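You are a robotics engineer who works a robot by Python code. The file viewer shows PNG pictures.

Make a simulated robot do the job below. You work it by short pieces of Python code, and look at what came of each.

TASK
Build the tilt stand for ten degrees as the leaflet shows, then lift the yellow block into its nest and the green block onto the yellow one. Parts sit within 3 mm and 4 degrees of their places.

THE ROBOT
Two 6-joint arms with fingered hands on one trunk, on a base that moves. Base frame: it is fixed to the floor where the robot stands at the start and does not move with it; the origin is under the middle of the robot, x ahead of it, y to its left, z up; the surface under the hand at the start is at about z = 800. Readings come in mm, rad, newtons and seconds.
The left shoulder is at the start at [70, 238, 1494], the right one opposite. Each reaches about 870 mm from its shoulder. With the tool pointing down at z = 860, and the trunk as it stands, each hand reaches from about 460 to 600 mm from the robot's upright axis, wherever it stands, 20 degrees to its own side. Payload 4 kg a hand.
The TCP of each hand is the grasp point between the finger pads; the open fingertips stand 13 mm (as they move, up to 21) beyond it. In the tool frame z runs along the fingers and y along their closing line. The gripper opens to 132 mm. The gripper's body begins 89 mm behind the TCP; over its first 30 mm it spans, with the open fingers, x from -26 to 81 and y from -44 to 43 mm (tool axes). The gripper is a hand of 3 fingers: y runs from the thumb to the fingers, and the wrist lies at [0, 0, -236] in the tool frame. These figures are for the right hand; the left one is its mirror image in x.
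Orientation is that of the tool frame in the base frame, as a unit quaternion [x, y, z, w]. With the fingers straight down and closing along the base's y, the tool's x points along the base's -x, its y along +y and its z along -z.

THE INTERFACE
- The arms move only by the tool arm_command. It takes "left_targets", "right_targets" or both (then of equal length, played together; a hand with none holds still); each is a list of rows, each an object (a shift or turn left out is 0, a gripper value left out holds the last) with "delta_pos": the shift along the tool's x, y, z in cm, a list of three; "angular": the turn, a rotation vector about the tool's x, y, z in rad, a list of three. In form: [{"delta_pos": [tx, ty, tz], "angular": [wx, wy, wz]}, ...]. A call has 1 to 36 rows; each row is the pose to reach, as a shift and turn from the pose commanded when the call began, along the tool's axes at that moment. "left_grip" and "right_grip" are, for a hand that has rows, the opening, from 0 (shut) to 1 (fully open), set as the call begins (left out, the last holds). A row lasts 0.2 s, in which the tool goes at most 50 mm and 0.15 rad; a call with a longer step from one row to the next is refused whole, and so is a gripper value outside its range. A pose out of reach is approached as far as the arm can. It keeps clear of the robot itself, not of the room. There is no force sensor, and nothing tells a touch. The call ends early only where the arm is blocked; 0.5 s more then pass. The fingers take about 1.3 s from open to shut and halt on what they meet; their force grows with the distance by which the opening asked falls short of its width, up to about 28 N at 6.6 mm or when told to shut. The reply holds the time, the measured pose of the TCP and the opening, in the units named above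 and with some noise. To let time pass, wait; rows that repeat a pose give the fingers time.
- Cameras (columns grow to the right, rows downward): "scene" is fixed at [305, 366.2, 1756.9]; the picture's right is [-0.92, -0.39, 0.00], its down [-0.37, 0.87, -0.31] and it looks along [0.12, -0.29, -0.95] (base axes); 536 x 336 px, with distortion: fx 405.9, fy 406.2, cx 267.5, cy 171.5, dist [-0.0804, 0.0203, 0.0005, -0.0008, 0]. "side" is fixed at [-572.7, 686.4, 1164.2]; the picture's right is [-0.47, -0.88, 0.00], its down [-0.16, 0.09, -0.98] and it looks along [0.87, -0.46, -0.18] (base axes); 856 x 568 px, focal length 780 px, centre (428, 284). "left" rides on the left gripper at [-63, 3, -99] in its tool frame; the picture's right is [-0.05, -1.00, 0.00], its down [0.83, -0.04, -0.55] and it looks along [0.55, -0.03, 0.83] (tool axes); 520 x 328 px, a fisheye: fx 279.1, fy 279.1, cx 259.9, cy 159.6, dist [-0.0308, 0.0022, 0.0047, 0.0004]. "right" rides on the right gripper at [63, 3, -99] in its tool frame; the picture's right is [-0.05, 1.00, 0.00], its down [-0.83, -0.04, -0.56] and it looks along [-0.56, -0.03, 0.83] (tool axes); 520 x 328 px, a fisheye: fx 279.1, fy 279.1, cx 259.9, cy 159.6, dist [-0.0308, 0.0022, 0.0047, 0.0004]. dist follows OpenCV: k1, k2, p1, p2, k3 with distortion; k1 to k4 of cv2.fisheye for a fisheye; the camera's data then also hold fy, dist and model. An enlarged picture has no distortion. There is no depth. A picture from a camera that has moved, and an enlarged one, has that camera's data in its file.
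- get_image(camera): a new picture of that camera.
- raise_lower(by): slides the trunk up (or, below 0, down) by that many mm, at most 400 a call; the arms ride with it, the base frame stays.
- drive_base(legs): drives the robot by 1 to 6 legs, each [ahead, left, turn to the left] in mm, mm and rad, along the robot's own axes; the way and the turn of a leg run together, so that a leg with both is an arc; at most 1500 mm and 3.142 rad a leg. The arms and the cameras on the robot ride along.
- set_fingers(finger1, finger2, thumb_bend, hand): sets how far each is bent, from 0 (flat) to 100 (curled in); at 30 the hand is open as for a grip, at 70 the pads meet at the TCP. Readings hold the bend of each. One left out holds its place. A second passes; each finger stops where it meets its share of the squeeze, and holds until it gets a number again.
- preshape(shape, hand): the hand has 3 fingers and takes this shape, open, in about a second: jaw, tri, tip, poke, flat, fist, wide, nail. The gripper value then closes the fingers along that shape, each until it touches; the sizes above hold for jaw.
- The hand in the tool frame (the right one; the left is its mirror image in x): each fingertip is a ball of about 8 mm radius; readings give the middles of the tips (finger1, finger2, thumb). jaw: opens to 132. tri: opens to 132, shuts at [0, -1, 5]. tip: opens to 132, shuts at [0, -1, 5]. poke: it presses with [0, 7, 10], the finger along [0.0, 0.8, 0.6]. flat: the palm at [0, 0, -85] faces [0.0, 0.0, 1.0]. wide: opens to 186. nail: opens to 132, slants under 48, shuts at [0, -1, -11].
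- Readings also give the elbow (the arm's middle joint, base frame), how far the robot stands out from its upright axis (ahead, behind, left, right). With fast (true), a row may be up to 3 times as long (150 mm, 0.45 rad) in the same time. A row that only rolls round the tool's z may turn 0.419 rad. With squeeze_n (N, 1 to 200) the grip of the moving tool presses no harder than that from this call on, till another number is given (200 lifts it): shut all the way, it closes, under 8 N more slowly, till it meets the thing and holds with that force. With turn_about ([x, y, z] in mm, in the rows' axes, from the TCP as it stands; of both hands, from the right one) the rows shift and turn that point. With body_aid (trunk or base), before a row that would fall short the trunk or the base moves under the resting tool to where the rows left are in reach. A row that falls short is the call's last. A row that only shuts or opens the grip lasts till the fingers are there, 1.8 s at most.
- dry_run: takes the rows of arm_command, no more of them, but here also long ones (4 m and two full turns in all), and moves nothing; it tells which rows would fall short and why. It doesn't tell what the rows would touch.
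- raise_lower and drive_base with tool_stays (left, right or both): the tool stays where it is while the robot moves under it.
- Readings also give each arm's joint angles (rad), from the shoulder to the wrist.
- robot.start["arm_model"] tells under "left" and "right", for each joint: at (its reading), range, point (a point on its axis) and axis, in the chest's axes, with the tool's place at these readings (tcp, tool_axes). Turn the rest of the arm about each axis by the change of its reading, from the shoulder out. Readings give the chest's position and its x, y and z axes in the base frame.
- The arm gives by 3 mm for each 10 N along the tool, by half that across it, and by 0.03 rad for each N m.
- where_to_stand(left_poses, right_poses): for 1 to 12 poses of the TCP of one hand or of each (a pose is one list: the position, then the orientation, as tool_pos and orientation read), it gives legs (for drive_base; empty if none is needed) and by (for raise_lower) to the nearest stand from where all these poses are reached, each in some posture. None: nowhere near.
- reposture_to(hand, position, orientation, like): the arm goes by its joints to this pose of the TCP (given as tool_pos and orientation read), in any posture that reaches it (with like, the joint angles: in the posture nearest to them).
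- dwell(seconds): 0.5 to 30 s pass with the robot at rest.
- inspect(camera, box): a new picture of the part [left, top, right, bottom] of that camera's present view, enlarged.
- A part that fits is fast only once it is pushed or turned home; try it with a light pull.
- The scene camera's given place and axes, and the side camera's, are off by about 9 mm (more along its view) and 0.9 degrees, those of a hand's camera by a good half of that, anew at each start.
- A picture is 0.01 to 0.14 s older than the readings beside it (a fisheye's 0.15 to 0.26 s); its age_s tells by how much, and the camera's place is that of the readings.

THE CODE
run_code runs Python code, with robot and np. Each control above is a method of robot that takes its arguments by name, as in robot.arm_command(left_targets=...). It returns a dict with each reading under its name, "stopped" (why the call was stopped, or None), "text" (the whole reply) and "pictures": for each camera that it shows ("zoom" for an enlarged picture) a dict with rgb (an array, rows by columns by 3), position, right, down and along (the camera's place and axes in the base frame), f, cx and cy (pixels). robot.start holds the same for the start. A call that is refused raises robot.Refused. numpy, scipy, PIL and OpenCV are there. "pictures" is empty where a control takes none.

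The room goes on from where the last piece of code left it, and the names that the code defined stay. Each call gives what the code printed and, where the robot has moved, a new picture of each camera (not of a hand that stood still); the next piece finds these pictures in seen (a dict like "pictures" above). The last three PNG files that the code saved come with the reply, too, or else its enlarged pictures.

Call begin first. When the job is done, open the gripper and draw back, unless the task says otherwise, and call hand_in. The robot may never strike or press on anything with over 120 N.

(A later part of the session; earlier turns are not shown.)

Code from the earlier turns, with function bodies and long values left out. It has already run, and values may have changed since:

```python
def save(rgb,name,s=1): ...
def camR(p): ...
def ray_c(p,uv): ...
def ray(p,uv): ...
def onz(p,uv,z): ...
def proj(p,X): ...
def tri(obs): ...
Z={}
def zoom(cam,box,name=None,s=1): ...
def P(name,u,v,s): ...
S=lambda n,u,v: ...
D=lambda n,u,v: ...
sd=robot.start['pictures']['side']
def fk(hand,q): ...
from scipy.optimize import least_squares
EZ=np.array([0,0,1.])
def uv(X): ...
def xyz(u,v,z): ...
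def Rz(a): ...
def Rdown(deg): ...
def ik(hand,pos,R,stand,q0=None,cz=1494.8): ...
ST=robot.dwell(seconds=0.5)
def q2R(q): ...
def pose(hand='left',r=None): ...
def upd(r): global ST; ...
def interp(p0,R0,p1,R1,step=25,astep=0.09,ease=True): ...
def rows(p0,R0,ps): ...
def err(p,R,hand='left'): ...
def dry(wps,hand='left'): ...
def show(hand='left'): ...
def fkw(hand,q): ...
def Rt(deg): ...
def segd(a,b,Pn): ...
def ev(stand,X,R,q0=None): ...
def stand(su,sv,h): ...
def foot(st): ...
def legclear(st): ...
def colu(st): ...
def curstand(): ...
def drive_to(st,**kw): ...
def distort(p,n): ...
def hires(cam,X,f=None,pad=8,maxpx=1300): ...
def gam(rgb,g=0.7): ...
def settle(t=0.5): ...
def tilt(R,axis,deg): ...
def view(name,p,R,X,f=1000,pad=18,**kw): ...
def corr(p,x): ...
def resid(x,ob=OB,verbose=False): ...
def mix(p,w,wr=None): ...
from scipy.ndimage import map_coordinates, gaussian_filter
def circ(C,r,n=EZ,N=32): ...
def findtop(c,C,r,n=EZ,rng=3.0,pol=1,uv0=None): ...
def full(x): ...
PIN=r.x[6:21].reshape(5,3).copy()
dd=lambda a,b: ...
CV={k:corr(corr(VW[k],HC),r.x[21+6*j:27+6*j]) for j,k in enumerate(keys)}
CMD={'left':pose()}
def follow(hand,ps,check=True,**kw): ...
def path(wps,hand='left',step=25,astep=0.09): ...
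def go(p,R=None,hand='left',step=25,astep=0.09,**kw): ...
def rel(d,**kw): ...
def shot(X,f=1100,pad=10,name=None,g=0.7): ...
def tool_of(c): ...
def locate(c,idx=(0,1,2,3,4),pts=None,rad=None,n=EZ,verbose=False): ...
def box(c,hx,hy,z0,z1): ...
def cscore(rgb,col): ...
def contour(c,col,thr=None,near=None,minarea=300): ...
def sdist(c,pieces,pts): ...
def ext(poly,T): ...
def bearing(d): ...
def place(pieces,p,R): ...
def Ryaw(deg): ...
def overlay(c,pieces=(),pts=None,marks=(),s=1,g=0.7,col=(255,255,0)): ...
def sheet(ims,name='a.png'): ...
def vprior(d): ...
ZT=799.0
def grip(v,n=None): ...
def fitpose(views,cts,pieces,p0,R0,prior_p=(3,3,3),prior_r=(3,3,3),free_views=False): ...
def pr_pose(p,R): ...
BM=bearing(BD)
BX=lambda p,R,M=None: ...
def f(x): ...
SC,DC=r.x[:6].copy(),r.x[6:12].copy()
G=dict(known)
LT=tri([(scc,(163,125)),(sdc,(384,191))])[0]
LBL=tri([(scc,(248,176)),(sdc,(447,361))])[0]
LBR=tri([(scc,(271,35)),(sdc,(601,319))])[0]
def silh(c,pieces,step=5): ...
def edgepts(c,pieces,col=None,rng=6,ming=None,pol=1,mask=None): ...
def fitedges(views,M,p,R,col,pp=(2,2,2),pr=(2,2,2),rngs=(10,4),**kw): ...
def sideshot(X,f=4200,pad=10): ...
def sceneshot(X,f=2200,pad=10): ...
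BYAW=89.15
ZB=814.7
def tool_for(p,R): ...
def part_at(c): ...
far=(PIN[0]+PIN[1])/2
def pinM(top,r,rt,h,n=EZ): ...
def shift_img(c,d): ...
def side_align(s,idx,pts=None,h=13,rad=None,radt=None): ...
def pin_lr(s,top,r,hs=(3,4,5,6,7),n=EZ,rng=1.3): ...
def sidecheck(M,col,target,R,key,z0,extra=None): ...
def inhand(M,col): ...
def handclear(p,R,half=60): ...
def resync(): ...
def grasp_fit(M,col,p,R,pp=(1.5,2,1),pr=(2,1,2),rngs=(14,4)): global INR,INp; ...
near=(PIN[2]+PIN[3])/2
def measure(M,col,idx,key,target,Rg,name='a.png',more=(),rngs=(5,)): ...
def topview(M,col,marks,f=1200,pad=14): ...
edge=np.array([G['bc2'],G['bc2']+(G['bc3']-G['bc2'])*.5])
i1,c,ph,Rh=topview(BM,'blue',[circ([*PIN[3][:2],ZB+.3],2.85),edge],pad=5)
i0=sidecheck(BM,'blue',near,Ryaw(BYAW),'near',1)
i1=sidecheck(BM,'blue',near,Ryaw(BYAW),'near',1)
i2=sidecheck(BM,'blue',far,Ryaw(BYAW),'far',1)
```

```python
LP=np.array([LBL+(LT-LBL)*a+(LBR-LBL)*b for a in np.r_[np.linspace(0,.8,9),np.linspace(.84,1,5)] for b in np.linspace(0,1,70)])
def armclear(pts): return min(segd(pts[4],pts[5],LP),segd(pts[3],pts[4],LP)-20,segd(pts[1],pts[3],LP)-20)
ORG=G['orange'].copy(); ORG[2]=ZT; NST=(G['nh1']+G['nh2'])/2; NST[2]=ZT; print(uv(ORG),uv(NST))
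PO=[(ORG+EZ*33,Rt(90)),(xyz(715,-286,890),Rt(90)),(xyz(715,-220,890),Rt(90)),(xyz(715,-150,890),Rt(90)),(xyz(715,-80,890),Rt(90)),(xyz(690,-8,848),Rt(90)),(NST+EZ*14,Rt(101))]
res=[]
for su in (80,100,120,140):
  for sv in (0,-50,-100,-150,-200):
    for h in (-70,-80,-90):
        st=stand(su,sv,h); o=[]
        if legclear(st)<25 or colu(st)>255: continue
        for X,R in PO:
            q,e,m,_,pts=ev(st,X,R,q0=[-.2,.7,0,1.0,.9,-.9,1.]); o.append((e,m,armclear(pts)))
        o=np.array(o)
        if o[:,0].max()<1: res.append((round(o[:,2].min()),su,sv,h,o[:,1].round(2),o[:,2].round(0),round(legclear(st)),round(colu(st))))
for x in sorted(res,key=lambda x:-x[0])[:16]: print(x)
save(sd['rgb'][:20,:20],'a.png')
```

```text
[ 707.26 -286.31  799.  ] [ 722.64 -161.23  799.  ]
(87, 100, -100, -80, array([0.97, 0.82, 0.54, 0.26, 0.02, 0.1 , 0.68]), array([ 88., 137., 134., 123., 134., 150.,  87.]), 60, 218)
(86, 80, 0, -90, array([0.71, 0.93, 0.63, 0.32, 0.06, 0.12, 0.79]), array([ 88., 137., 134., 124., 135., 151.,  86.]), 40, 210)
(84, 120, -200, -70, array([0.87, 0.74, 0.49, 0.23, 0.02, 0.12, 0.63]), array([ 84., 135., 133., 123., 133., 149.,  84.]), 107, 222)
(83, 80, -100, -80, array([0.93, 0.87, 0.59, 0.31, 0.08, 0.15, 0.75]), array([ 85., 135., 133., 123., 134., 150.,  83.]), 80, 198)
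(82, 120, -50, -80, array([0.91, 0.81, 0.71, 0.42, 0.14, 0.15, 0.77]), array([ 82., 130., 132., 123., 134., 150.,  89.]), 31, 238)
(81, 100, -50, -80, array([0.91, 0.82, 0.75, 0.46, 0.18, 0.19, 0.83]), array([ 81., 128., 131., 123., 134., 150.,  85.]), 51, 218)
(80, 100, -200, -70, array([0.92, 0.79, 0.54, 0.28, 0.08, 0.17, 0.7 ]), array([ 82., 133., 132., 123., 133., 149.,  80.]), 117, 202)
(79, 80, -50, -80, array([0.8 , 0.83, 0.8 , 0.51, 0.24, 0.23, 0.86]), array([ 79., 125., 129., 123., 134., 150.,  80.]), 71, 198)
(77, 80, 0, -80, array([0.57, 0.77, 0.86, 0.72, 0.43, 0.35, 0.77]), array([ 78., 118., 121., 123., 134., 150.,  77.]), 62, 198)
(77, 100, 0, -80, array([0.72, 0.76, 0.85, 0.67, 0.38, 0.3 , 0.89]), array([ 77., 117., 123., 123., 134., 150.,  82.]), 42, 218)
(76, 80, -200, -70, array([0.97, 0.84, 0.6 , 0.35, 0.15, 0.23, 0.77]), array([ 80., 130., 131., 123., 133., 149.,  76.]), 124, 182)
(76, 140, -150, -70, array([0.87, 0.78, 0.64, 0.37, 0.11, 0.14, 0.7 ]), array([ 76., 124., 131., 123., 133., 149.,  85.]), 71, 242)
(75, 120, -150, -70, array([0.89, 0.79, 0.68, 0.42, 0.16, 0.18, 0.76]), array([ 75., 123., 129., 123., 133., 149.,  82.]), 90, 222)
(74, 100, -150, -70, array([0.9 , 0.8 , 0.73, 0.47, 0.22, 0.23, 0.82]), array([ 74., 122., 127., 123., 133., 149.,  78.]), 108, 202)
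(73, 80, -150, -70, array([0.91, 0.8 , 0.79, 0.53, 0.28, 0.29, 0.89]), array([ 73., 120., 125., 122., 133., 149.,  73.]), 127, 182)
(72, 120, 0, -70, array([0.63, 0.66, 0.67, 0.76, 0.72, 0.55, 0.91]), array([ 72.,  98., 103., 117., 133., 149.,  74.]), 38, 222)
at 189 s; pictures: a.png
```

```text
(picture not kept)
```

```python
stB=stand(90,-25,-80); hp=xyz(640,10,925)
for st in (curstand(),stand(90,-25,-46),stand(90,-25,-63),stB): q,e,m,_,pts=ev(st,hp,Rt(90),q0=[-.5,.7,0,1.5,.9,-.9,1.]); print(q,round(e,1),round(m,2),round(armclear(pts)),round(legclear(st)))
go(hp,Rt(90))
r=drive_to(stB,tool_stays='left'); resync(); show(); print(uv([*curstand()[:2],0]),np.degrees(curstand()[2])-26,ST['stands out'])
```

```text
[-0.56  0.97  0.    1.71  0.9  -1.1   0.94] 0.0 0.59 177 151
[-0.21  0.6   0.    1.66  0.59 -1.44  0.85] 0.0 0.57 177 83
[-0.85  1.19  0.    1.76  1.01 -0.81  1.35] 0.0 0.3 178 83
[-1.15  1.2   0.    1.61  1.17 -0.54  1.44] 43.0 0.0 131 57
[[-81.98672886761508, 67.6578636883923, 0.0], [0.0, 0.0, -0.588477796076938]] [82.0, 17.3, -0.696]
t 197.5 uvz [640.87  11.2  924.5 ] xaz(rel table) 89.99 z [-0.     0.004 -1.   ] open 29.5 q [-0.963, 1.276, 0.0, 1.754, 1.051, -0.684, 1.435] elbow [ 590.  192. 1416.]
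[ 81.28 -20.4    0.  ] -65.87786254110529 [464.0, 255.0, 612.0, 340.0]
at 198 s; pictures: scene, right, left, side
```

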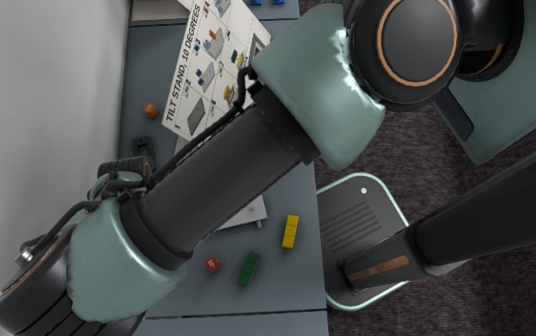

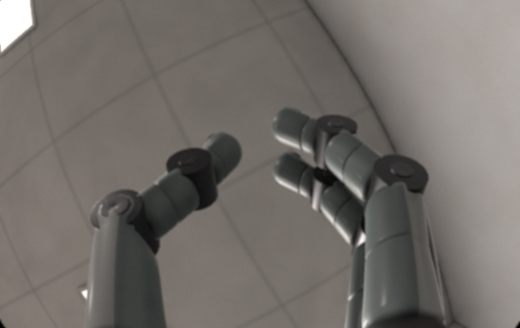

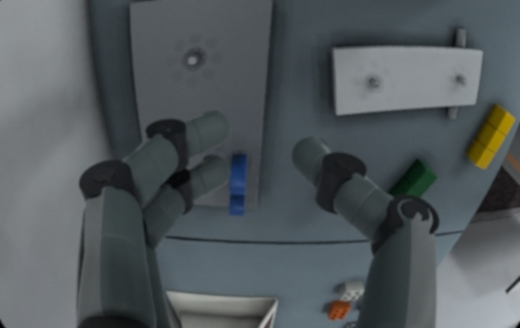

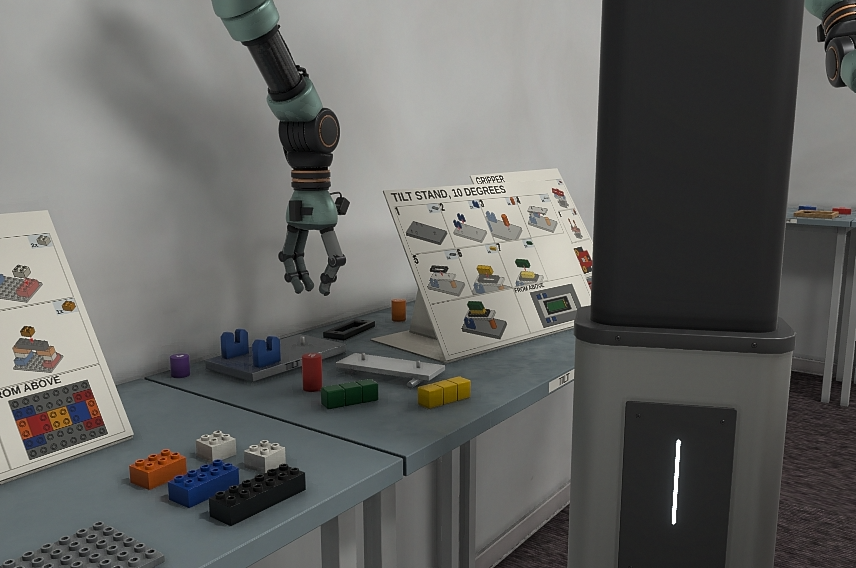

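```python
hp=xyz(712,-60,885)
for st in (curstand(),stB): q,e,m,_,pts=ev(st,hp,Rt(90),q0=[-.5,.7,0,1.5,.9,-.9,1.]); print(q,round(e,1),round(m,2),round(armclear(pts)),uv(pts[3]))
print(handclear(hp,Rt(90)),handclear(xyz(712,-130,885),Rt(90)),handclear(ORG+EZ*33,Rt(90),70))
go(hp,Rt(90),left_grip=48/132); show()
r=drive_to(stB,tool_stays='left'); resync(); show(); print(uv([*curstand()[:2],0]),np.degrees(curstand()[2])-26,ST['stands out'])
```

```text
[-0.32  0.85  0.    1.32  0.94 -1.09  0.94] 0.0 0.83 138 [ 528.66  148.74 1286.17]
[-0.9   1.13  0.    1.39  1.36 -0.61  1.1 ] 0.0 0.25 139 [ 603.76   88.2  1386.91]
{'fingers': 88, 'body': 51, 'cam': 91} {'fingers': 80, 'body': 47, 'cam': 91} {'fingers': 114, 'body': 61, 'cam': 137}
t 200.1 uvz [711.74 -59.75 887.9 ] xaz(rel table) 89.99 z [ 0.001  0.006 -1.   ] open 49.4 q [-0.34, 0.857, 0.0, 1.347, 0.93, -1.091, 0.963] elbow [ 538.  149. 1289.]
[[7.762479051848833, 6.0729887787051045, 0.0], [0.0, 0.0, -0.24647779607693798]] [97.3, 19.3, -0.941]
t 203.6 uvz [711.67 -57.38 888.3 ] xaz(rel table) 90.24 z [ 0.002 -0.003 -1.   ] open 49.4 q [-0.929, 1.141, 0.0, 1.414, 1.349, -0.586, 1.141] elbow [ 614.   87. 1393.]
[ 95.82 -25.26   0.  ] -79.91532852181047 [464.0, 261.0, 671.0, 340.0]
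at 204 s; pictures: scene, right, left, side
```

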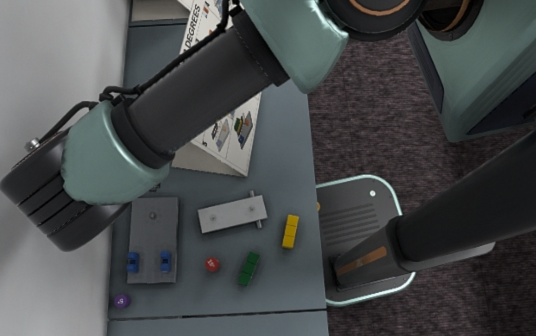

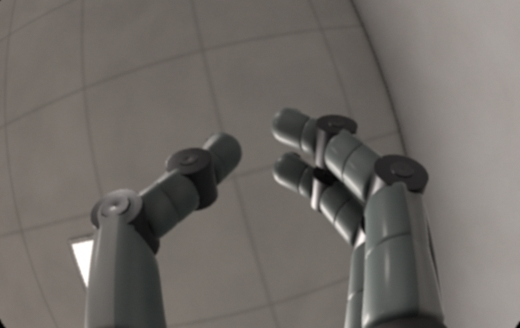

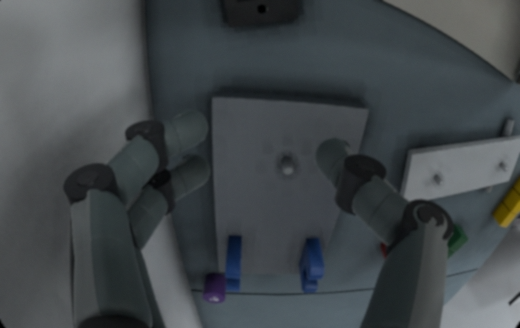

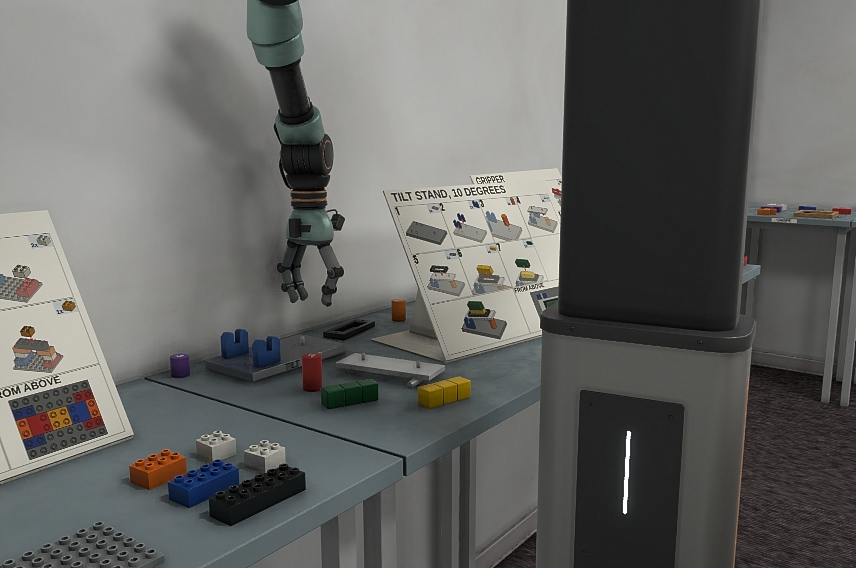

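```python
NB=box(uv(NST),35,60,799,811)
go(xyz(715,-130,888),Rt(90),step=15); settle(); show(); shot(NB,name='n1',f=900,g=.5)
go(xyz(715,-185,888),Rt(90),step=15); settle(); show(); shot(NB,name='n2',f=900,g=.5)
def cyl(r,h): return [np.r_[circ([0,0,0],r,N=48),circ([0,0,h],r,N=48)]]
OM=cyl(13.8,40.4)
go(ORG+EZ*88,Rt(90),step=15); settle(); show(); o1=shot(BX(ORG,np.eye(3),OM),name='o1',f=1100,g=.6)
```

```text
t 206.0 uvz [ 715.29 -129.8   888.8 ] xaz(rel table) 90.24 z [ 0.002 -0.003 -1.   ] open 49.4 q [-0.637, 1.03, 0.0, 1.372, 1.173, -0.84, 1.169] elbow [ 599.   68. 1342.]
t 208.4 uvz [ 716.68 -184.89  887.1 ] xaz(rel table) 90.24 z [ 0.002 -0.003 -1.   ] open 49.4 q [-0.405, 0.92, 0.0, 1.3, 1.037, -1.009, 1.145] elbow [ 583.   40. 1305.]
t 211.3 uvz [ 708.16 -286.54  888.3 ] xaz(rel table) 90.24 z [ 0.002 -0.003 -1.   ] open 49.4 q [-0.023, 0.721, 0.0, 1.127, 0.778, -1.216, 1.091] elbow [ 554.  -40. 1253.]
at 211 s; pictures: scene, left, side, n1.png, n2.png, o1.png
```

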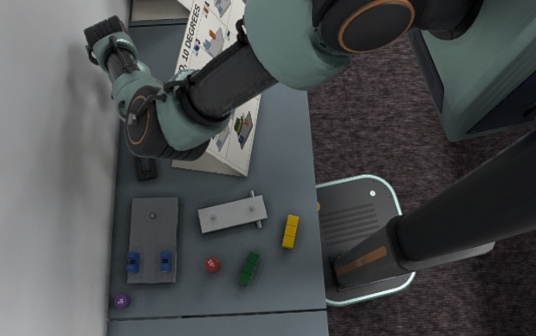

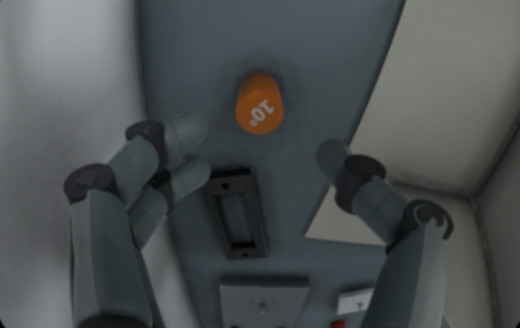

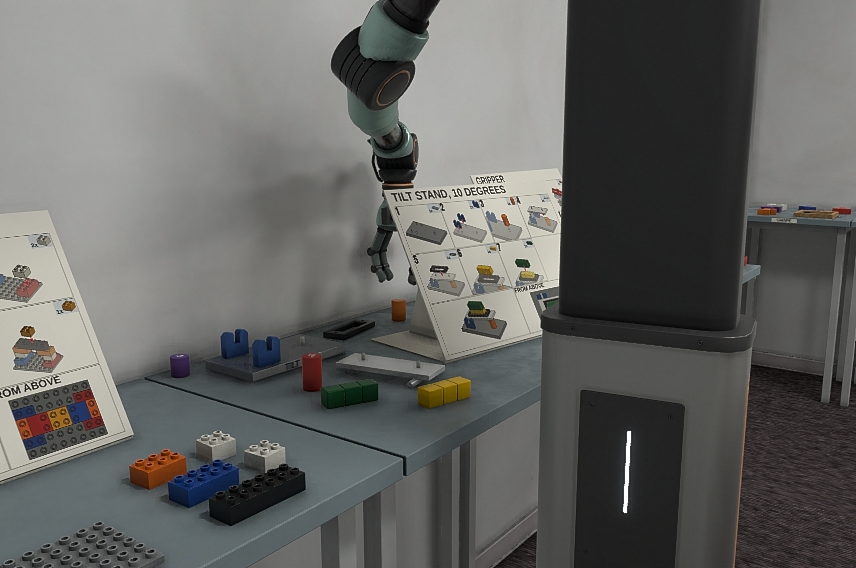

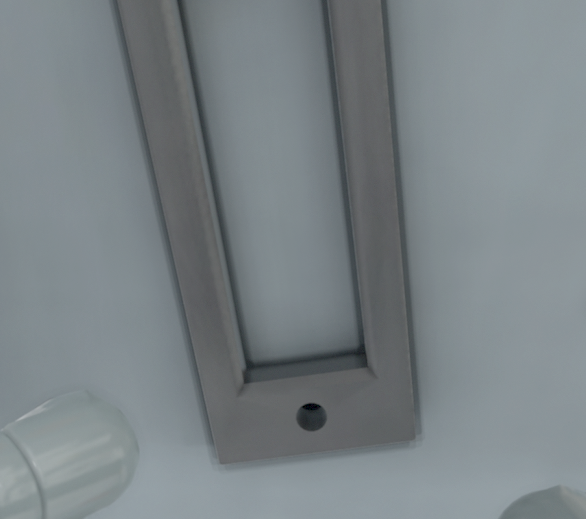

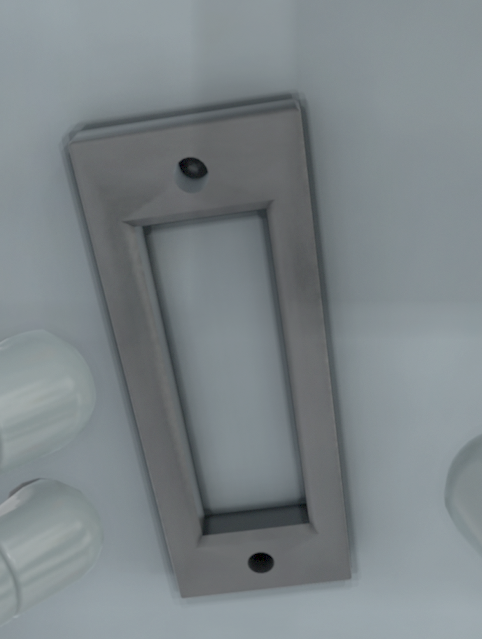

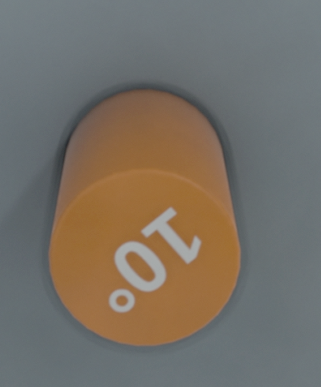

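```python
ct=contour(o1,'orange',thr=.35); sdo=corr(Z['d3'],DC); cs_=contour(sdo,'orange',thr=.35,near=BX(ORG,np.eye(3),OM))
def f(x):
    pcs=place(cyl(x[2],x[3]),xyz(x[0],x[1],x[4]),np.eye(3)); return np.r_[sdist(o1,pcs,ct),sdist(shift_img(sdo,x[5:7]),pcs,cs_),(x[4]-ZT)*8,x[5:7]]
r=least_squares(f,[707,-286,13.8,40,ZT,0,0],loss='cauchy'); print(r.x,np.median(np.abs(r.fun)))
OM=cyl(r.x[2],r.x[3]); ORG=xyz(r.x[0],r.x[1],ZT); OD=r.x[2:4].copy()
gp=ORG+xyz(-1.5,0,30)
q,e,m,_,pts=ev(curstand(),gp,Rt(90),q0=ST['left_joint angles']); print(q,armclear(pts))
go(gp+EZ*35,Rt(90),step=10); go(gp,step=8); settle(); show()
c=shot(BX(ORG,np.eye(3),OM),f=900,pad=20); p1,R1,cts=fitedges([c],OM,ORG,np.eye(3),'orange',(2,2,.5),(.1,.1,.1),rngs=(14,4)); tp_,tR_=tool_of(c); print('in tool',tR_.T@(p1-tp_))
sheet([overlay(c,place(OM,p1,R1),cts[0]),zoom('side',[350,120,450,220])['rgb']])
```

```text
[ 709.65 -285.93   13.92   39.69  798.92    7.68   -2.16] 0.35300959694292544
[ 0.12  0.61  0.    0.81  0.7  -1.08  0.93] 76.65142856201005
t 215.1 uvz [ 709.69 -287.06  826.8 ] xaz(rel table) 90.24 z [ 0.001 -0.002 -1.   ] open 49.4 q [0.143, 0.602, 0.0, 0.782, 0.693, -1.066, 0.922] elbow [ 531.  -87. 1239.]
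  fit shift [-1.08 -0.17 -1.23] deg [0.05 0.07 0.  ] median px 0.2660354978070245
  fit shift [-1.09 -0.17 -1.23] deg [0.04 0.09 0.  ] median px 0.2546306983616802
in tool [ 1.22 -0.5  30.32]
at 215 s; pictures: scene, left, side, a.png
```

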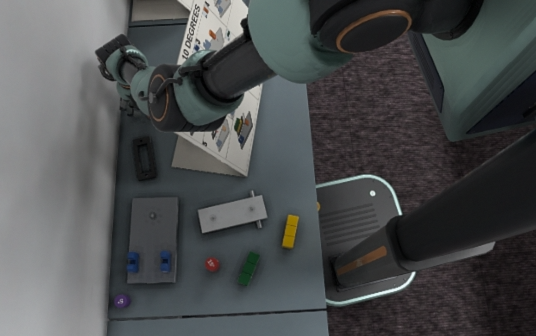

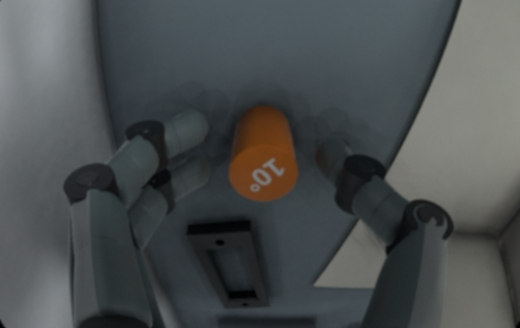

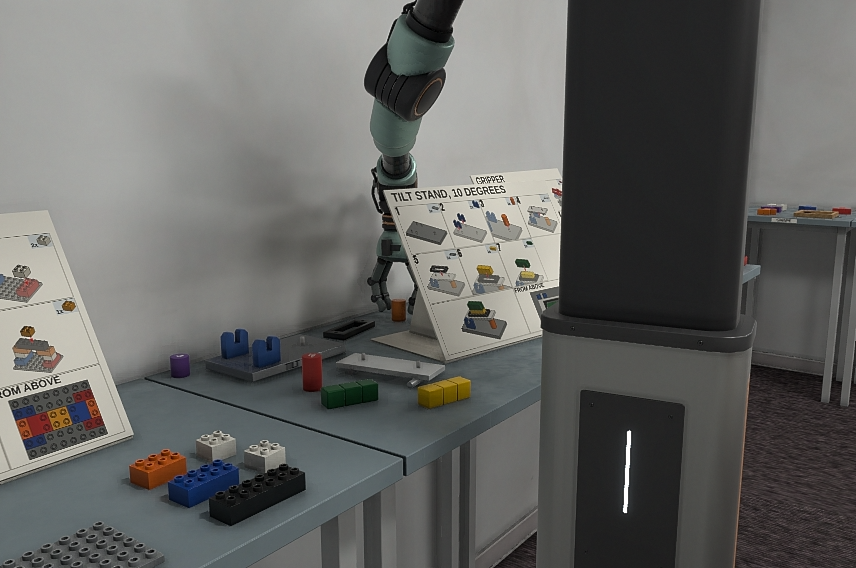

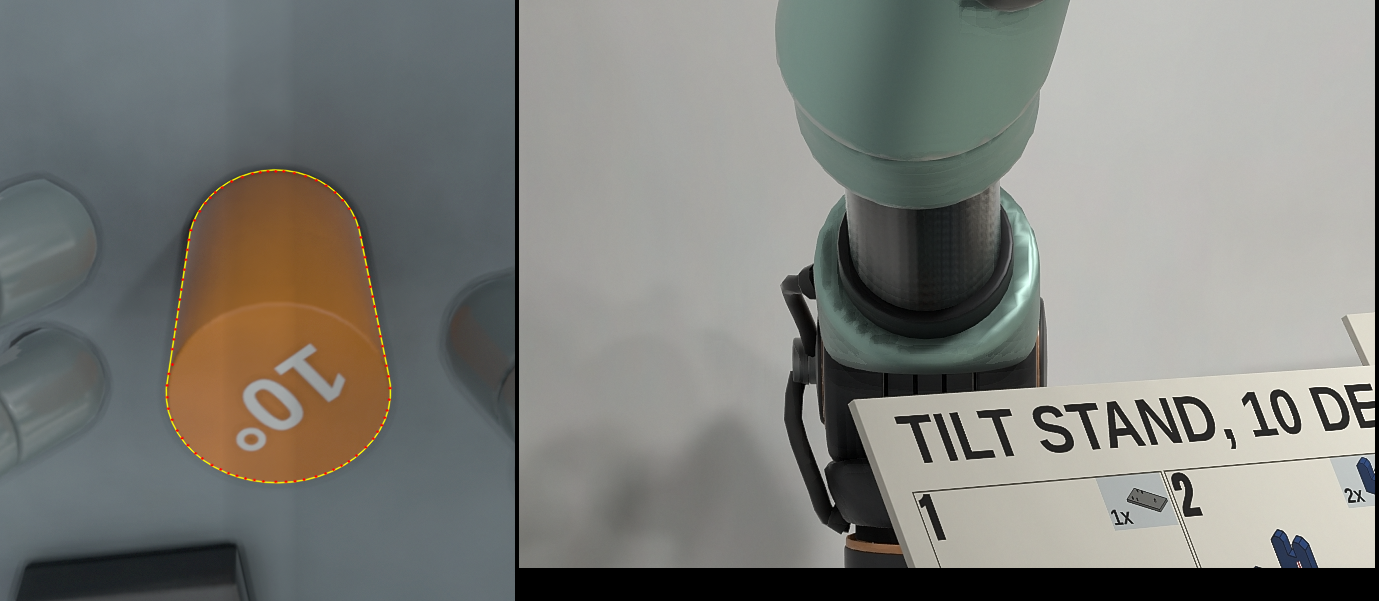

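```python
rel(xyz(-1.6,1.0,0),step=2); grip(0,12); settle()
i0=grasp_fit(OM,'orange',p1,Ryaw(90),pp=(2,2,1),pr=(2,2,.01))
rel([0,0,12],step=6); rel(xyz(5,0,50),step=12); settle(); show()
i1=grasp_fit(OM,'orange',*part_at(shot(pose()[0],pad=5,f=300)),pp=(1,1,1),pr=(2,2,.01),rngs=(8,4))
sheet([i0,i1])
```

```text
opening 23.7 [[-12.9, 19.5, 5.4], [11.9, 16.9, 4.7], [0.3, -22.2, 4.2]]
  fit shift [-0.73 -0.18  0.45] deg [ 0.42 -0.02 -0.  ] median px 0.23451418305131355
  fit shift [-0.78 -0.2   0.57] deg [ 0.41 -0.15 -0.  ] median px 0.21336088938409148
in tool [ 0.09  1.01 30.09] [0.46 0.38 0.16]
t 221.1 uvz [ 712.66 -284.84  889.8 ] xaz(rel table) 90.24 z [ 0.    -0.004 -1.   ] open 21.3 q [-0.023, 0.733, 0.0, 1.122, 0.792, -1.216, 1.084] elbow [ 555.  -36. 1258.]
  fit shift [ 0.25  0.4  -0.05] deg [ 0.47 -0.67 -0.  ] median px 0.18041440537254516
  fit shift [0.22 0.39 0.02] deg [ 0.46 -0.74 -0.  ] median px 0.22603522101718454
in tool [ 0.32  0.63 30.07] [0.92 1.11 0.17]
at 221 s; pictures: scene, left, side, a.png
```

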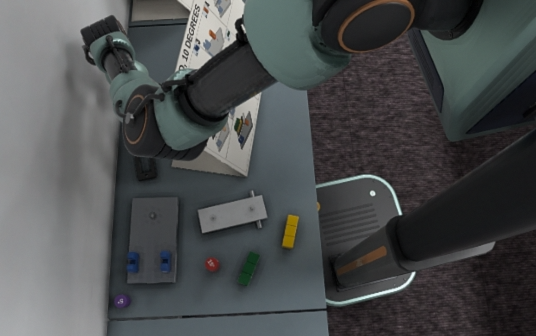

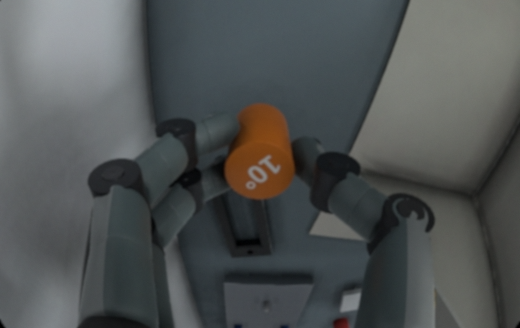

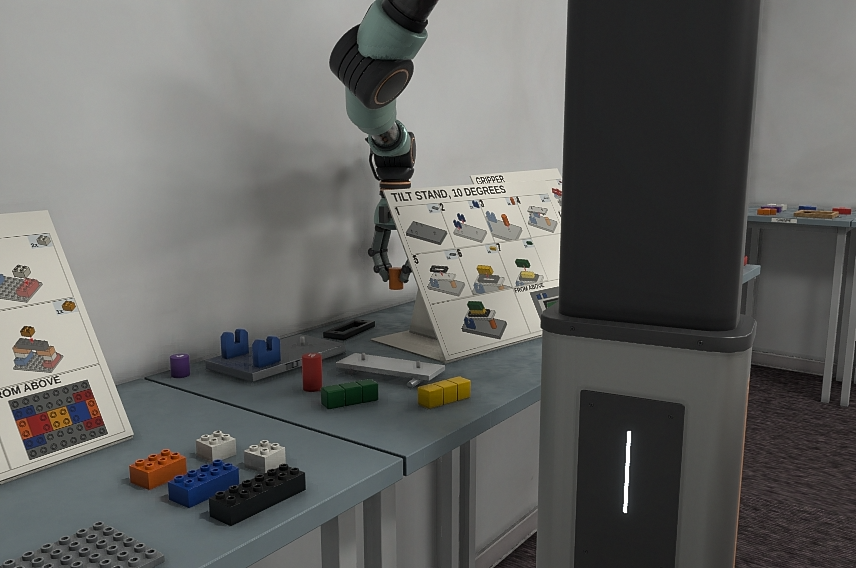

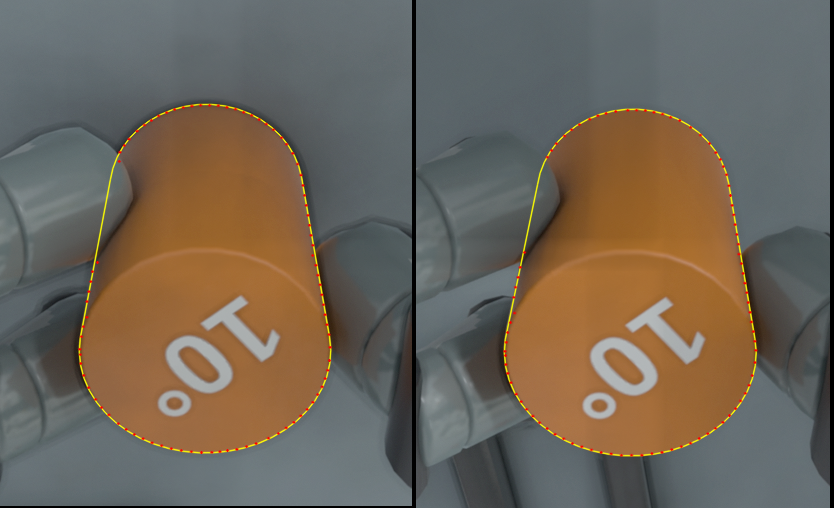

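```python
post=PIN[4].copy(); post[2]=ZB
go(xyz(715,-70,885),step=15); show()
for h in (45,30,18,0): print(h,ev(curstand(),*tool_for(post+EZ*h,Ryaw(90)),q0=ST['left_joint angles'])[:3])
print(dry([tool_for(post+EZ*40,Ryaw(90)),tool_for(post,Ryaw(90))]))
```

```text
t 225.7 uvz [715.16 -70.77 884.7 ] xaz(rel table) 90.24 z [ 0.    -0.004 -1.   ] open 20.4 q [-0.853, 1.105, 0.0, 1.391, 1.309, -0.649, 1.133] elbow [ 607.   86. 1378.]
45 (array([-1.15,  1.19,  0.  ,  1.5 ,  1.34, -0.38,  1.23]), np.float64(3.8092002366622006), np.float64(2.220446049250313e-16))
30 (array([-1.08,  1.11,  0.  ,  1.46,  1.3 , -0.43,  1.17]), np.float64(4.551569276509928e-12), np.float64(0.07519138136179326))
18 (array([-1.  ,  1.04,  0.  ,  1.41,  1.28, -0.48,  1.11]), np.float64(3.8160273389124477e-13), np.float64(0.1488196858125692))
0 (array([-0.91,  0.95,  0.  ,  1.33,  1.25, -0.53,  1.03]), np.float64(4.649079853517549e-13), np.float64(0.2454638321314334))
every row is in reach
left fingertips at the last pose, as now bent (base frame): [[644.0, 293.0, 840.0], [632.0, 314.0, 840.0], [605.0, 287.0, 840.0]]
at 226 s; pictures: scene, left, side
```

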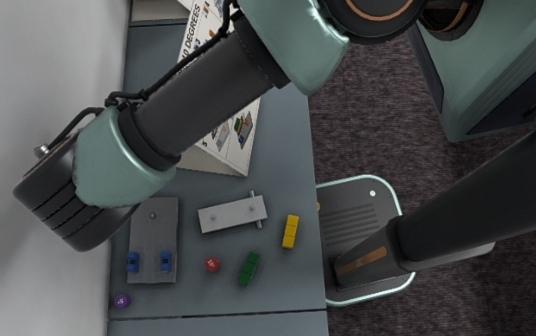

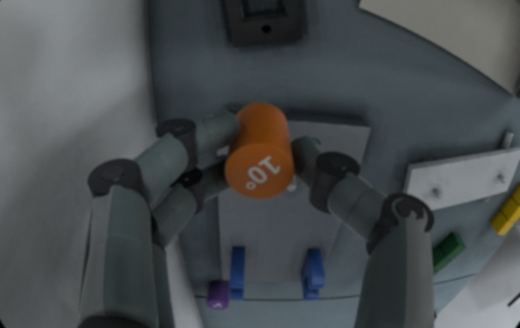

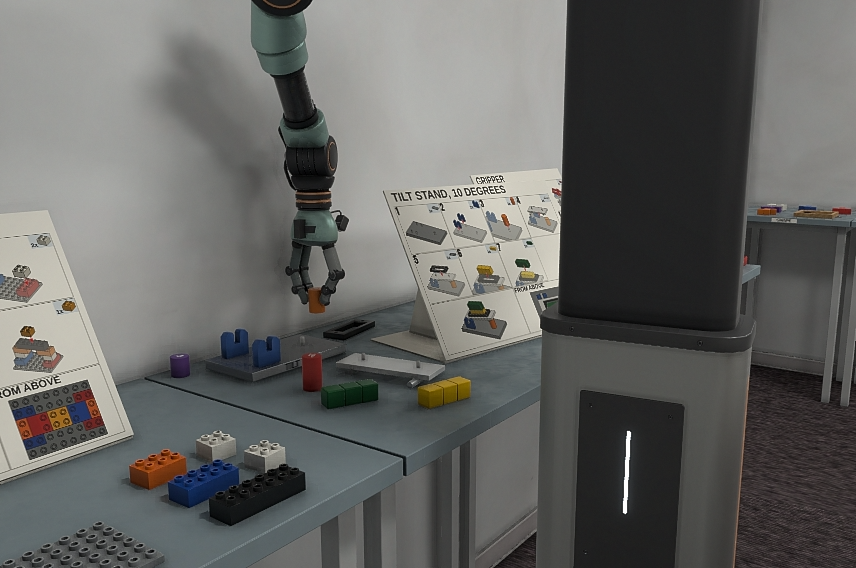

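```python
stC=stand(96,-25,-52); print(legclear(stC)); q,e,m,_,pts=ev(stC,*CMD['left'],q0=[-.2,.7,0,1.2,.9,-.9,1.]); print(q,armclear(pts))
drive_to(stC,tool_stays='left'); resync(); show()
i1=grasp_fit(OM,'orange',*part_at(shot(pose()[0],pad=5,f=300)),pp=(1,1,1),pr=(2,2,.01),rngs=(10,4))
go(*tool_for(post+EZ*42,Ryaw(90)),step=12); settle(); show()
c,s,ph,Rh=measure(OM,'orange',(4,),'post',post,Ryaw(90))
```

```text
81.07532829399673
[ 0.07  0.51  0.    1.24  0.53 -1.35  0.74] 132.5246987457574
[[0.0, 0.0, 0.48721439448147424]] [95.5, 19.8, -0.468]
t 230.5 uvz [714.02 -77.89 883.2 ] xaz(rel table) 89.42 z [ 0.003  0.002 -1.   ] open 20.3 q [0.079, 0.506, 0.0, 1.225, 0.513, -1.346, 0.744] elbow [ 480.  116. 1217.]
  fit shift [-0.44 -0.   -0.41] deg [0.09 1.61 0.  ] median px 0.21693688259949795
  fit shift [-0.46 -0.01 -0.31] deg [0.11 1.5  0.  ] median px 0.21037772216374862
in tool [-0.14  0.63 30.38] [ 1.03 -0.38  0.15]
t 233.5 uvz [689.55  -9.66 890.2 ] xaz(rel table) 89.83 z [ 0.021  0.004 -1.   ] open 20.3 q [-0.192, 0.663, 0.0, 1.44, 0.663, -1.265, 0.843] elbow [ 474.  199. 1240.]
  locate n 0 shift [0. 0. 0.] deg [0. 0. 0.] px []
  fit shift [ 0.01 -0.05 -0.01] deg [-0.01 -0.09 -0.06] median px 0.21453365033667637
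hand cam: off [ 1.03 -0.38 44.81]
  uvz [690.82  -8.34 859.51] yaw 89.66 up [-0.16 -0.02]
side: right 0.64 up 46.56 -> v with the hand cam u: -2.48
at 233 s; pictures: scene, right, left, side, a.png
```

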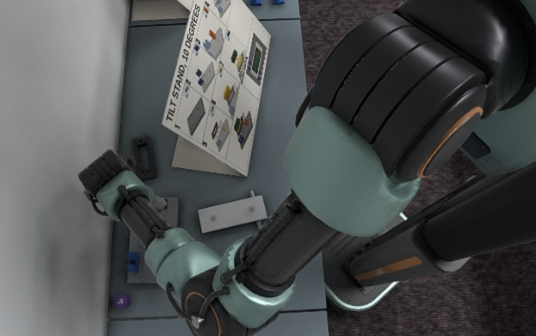

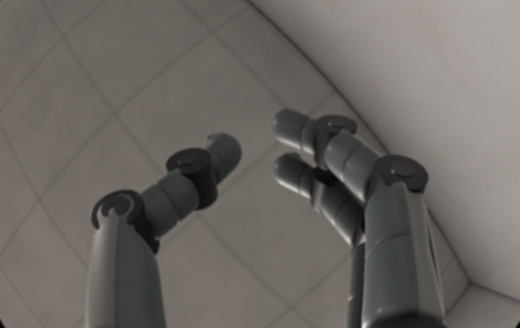

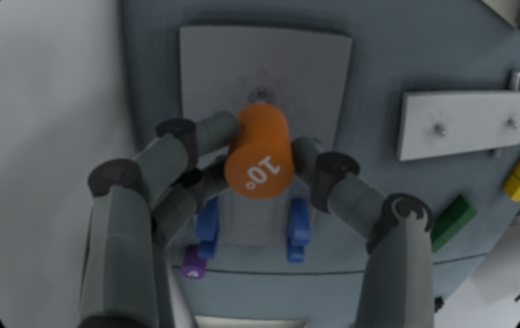

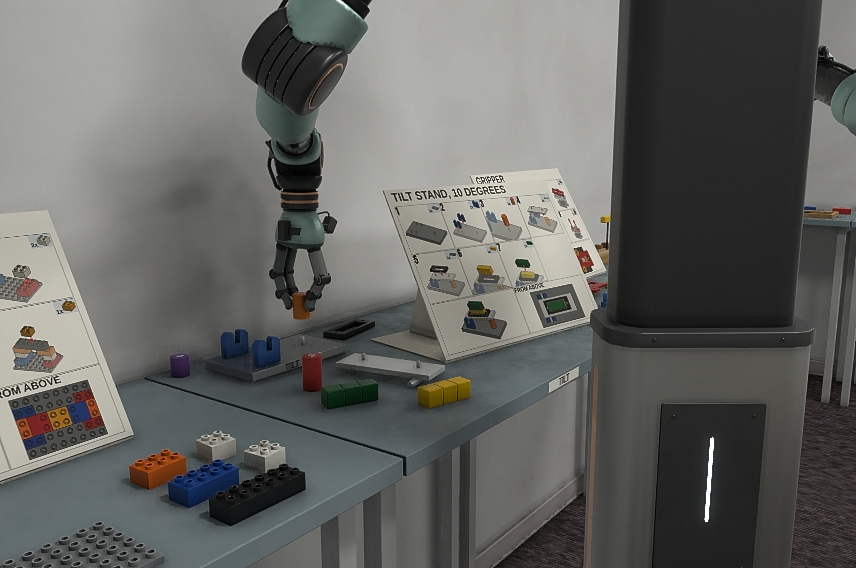

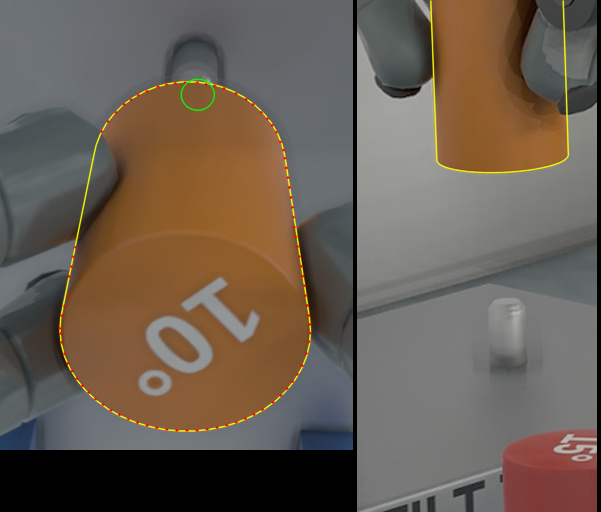

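```python
def edge_off(c,A,B,out,rng=3.,ts=np.linspace(.05,.95,19),pol=1):
    "offset (mm along out) of the strongest bright-to-dark edge from the line A-B"
    g=gaussian_filter(c['rgb'].astype(float).mean(2),.7); t=np.arange(-rng,rng+.01,.05); res=[]; H,Wd=g.shape; dr=(B-A)/np.linalg.norm(B-A)
    for a in ts:
        v=0
        for o in (-1,0,1): q=proj(c,A+(B-A)*a+dr*o+t[:,None]*out); v=v+map_coordinates(g,[q[:,1],q[:,0]],order=1)/3
        if q.min()<3 or q[:,0].max()>Wd-4 or q[:,1].max()>H-4: continue
        d=pol*(v[:-8]-v[8:]); i=d.argmax()
        if d[i]>2: res.append(t[i+4])
    return np.round(np.median(res),2),np.round(np.std(res),2),len(res)
BU=Ryaw(BYAW)@[0,-1,0]; BV=Ryaw(BYAW)@[1,0,0]
def plate_u(c,va=-45,vb=15):
    o=post; a=edge_off(c,o+BU*54.4+BV*va,o+BU*54.4+BV*vb,BU); b=edge_off(c,o-BU*54.4+BV*va,o-BU*54.4+BV*vb,-BU)
    return (a[0]-b[0])/2,a,b
for k in ('c1','c2','c7'): print(k,plate_u(CV[k],-5,100))
rel(xyz(-0.4,1.5,-27.5),step=7); settle(); show()
i0=sidecheck(OM,'orange',post,Ryaw(90),'post',19)
E4=[post+BU*a+BV*b for a,b in ((55,-45),(55,15),(-55,15),(-55,-45))]
i1,c,ph,Rh=topview(OM,'orange',[np.array(E4)],f=900,pad=5); pu=plate_u(c); print(pu,'post u against the plate',(ph-post)@BU-pu[0])
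sheet([i0,i1])
```

```text
c1 (np.float64(0.07500000000000001), (np.float64(0.2), np.float64(0.04), 18), (np.float64(0.05), np.float64(0.03), 19))
c2 (np.float64(0.0), (np.float64(-0.0), np.float64(0.02), 4), (np.float64(-0.0), np.float64(0.0), 3))
numpy/_core/fromnumeric.py:3860: RuntimeWarning: Mean of empty slice.
  return _methods._mean(a, axis=axis, dtype=dtype,
numpy/_core/_methods.py:144: RuntimeWarning: invalid value encountered in scalar divide
  ret = ret.dtype.type(ret / rcount)
numpy/_core/_methods.py:222: RuntimeWarning: Degrees of freedom <= 0 for slice
  ret = _var(a, axis=axis, dtype=dtype, out=out, ddof=ddof,
numpy/_core/_methods.py:180: RuntimeWarning: invalid value encountered in divide
  arrmean = um.true_divide(arrmean, div, out=arrmean,
numpy/_core/_methods.py:214: RuntimeWarning: invalid value encountered in scalar divide
  ret = ret.dtype.type(ret / rcount)
c7 (np.float64(nan), (np.float64(0.1), np.float64(0.05), 19), (np.float64(nan), np.float64(nan), 0))
t 236.2 uvz [688.13  -6.18 859.9 ] xaz(rel table) 89.83 z [ 0.018  0.004 -1.   ] open 20.3 q [-0.157, 0.604, 0.0, 1.33, 0.621, -1.206, 0.784] elbow [ 467.  183. 1229.]
side: right 0.34 up 16.5 med px 0.25
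  fit shift [ 0.   -0.05 -0.05] deg [ 0.   -0.05 -0.07] median px 0.16024314343189872
  uvz [689.63  -6.17 829.69] yaw 89.59 up [-0.06  0.07]
(np.float64(1.4100000000000001), (np.float64(1.27), np.float64(0.04), 18), (np.float64(-1.55), np.float64(0.03), 19)) post u against the plate -1.601038464356356
at 236 s; pictures: scene, left, side, a.png
```

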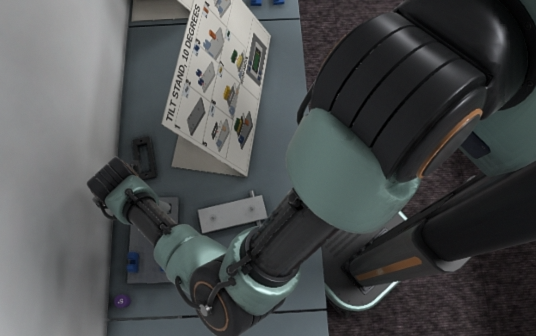

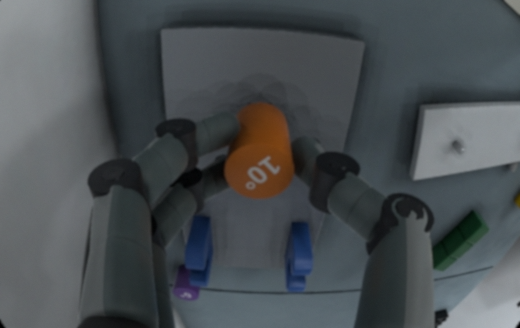

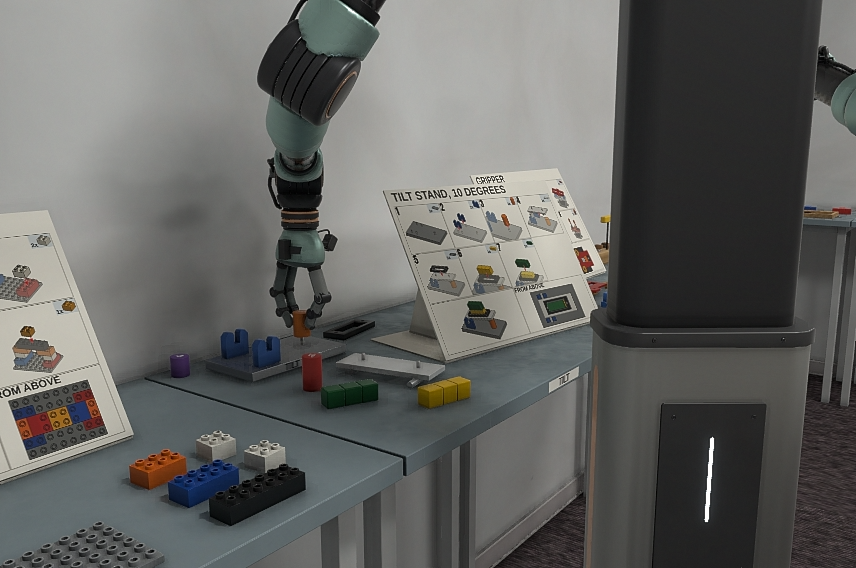

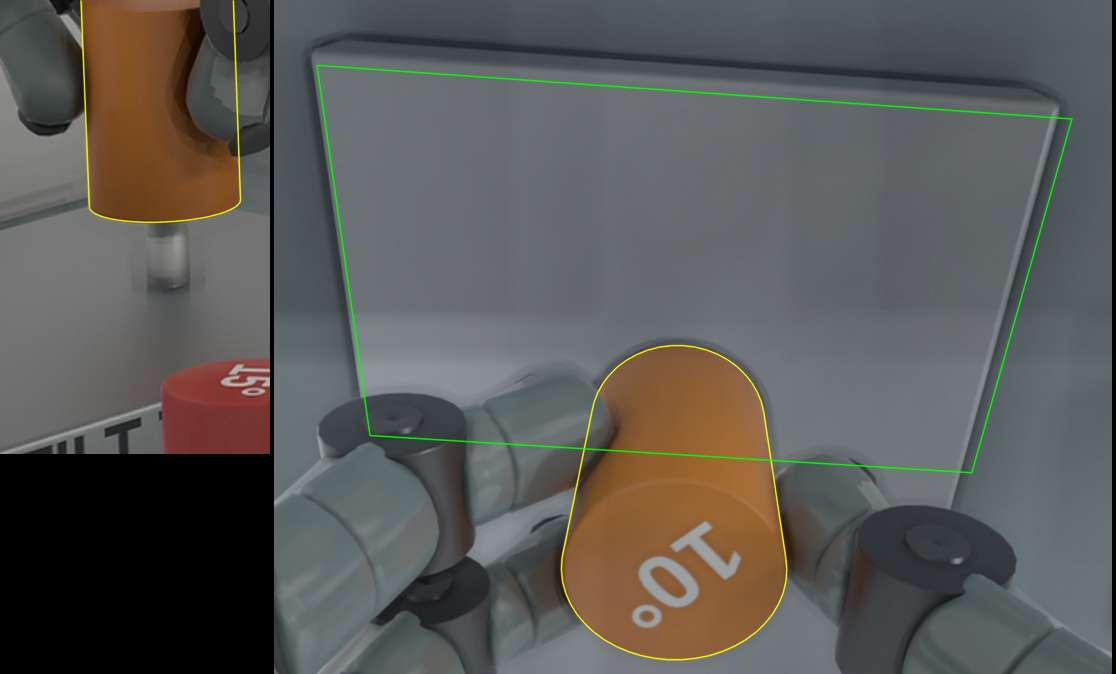

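```python
def postcheck(z0):
    i0=sidecheck(OM,'orange',post,Ryaw(90),'post',z0)
    i1,c,ph,Rh=topview(OM,'orange',[np.array(E4)],f=600,pad=5); pu=plate_u(c); print('post u against the plate',round((ph-post)@BU-pu[0],2)); return [i0,i1]
rel(xyz(0,0,1.5),step=2); rel(xyz(1.5,-1.4,0),step=2); settle(); show()
sheet(postcheck(18))
```

```text
t 237.9 uvz [689.41  -8.36 861.5 ] xaz(rel table) 89.83 z [ 0.021  0.004 -1.   ] open 21.1 q [-0.15, 0.604, 0.0, 1.33, 0.62, -1.211, 0.784] elbow [ 468.  180. 1229.]
side: right 0.4 up 18.83 med px 0.41
  fit shift [ 0.26 -0.01 -0.01] deg [-0.7  -0.34 -0.01] median px 0.12442332999449945
  uvz [690.6   -7.21 831.24] yaw 89.7 up [-0.88 -0.16]
post u against the plate 0.1
at 238 s; pictures: scene, side, a.png
```

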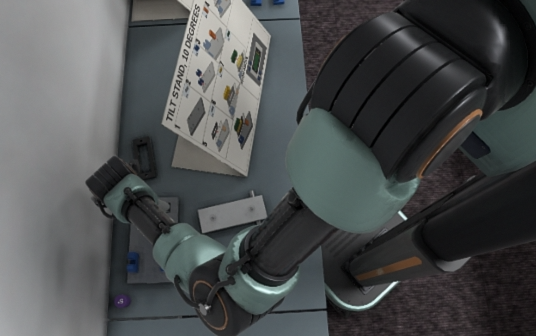

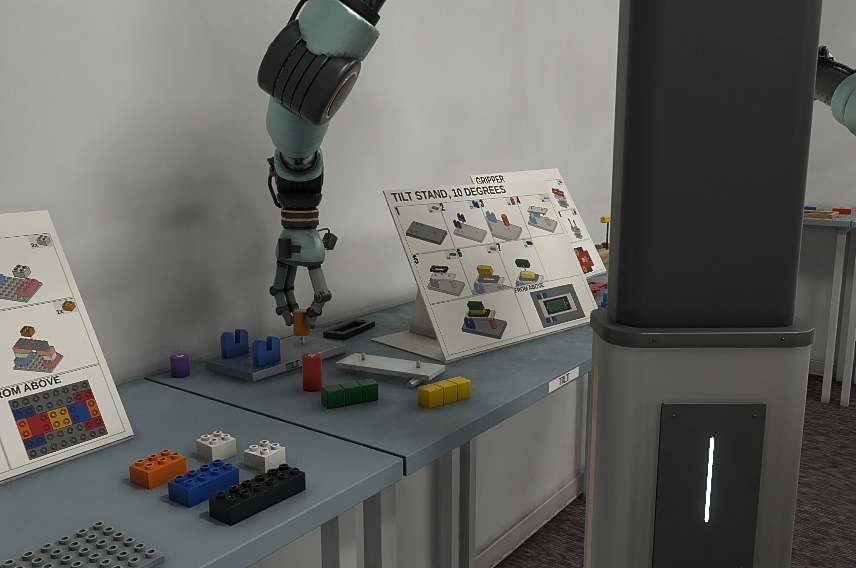

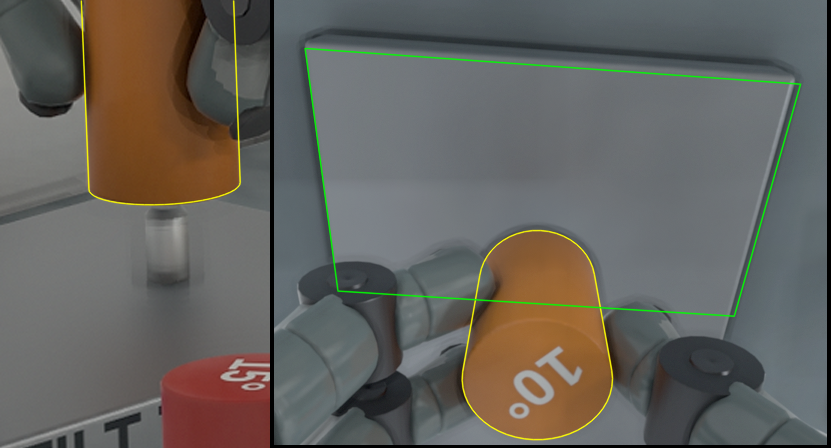

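```python
rel(xyz(0,0,-8),step=1.5); settle(); show(); sheet(postcheck(11))
```

```text
t 240.6 uvz [689.43  -6.71 853.6 ] xaz(rel table) 89.83 z [ 0.018  0.004 -1.   ] open 21.2 q [-0.136, 0.588, 0.0, 1.293, 0.611, -1.194, 0.764] elbow [ 465.  176. 1225.]
side: right 0.22 up 10.71 med px 0.31
  fit shift [-0.11  0.08  0.19] deg [-0.59  0.12  0.08] median px 0.11472430401258293
  uvz [690.44  -7.5  823.67] yaw 89.77 up [-0.66  0.25]
post u against the plate 0.21
at 241 s; pictures: scene, left, side, a.png
```

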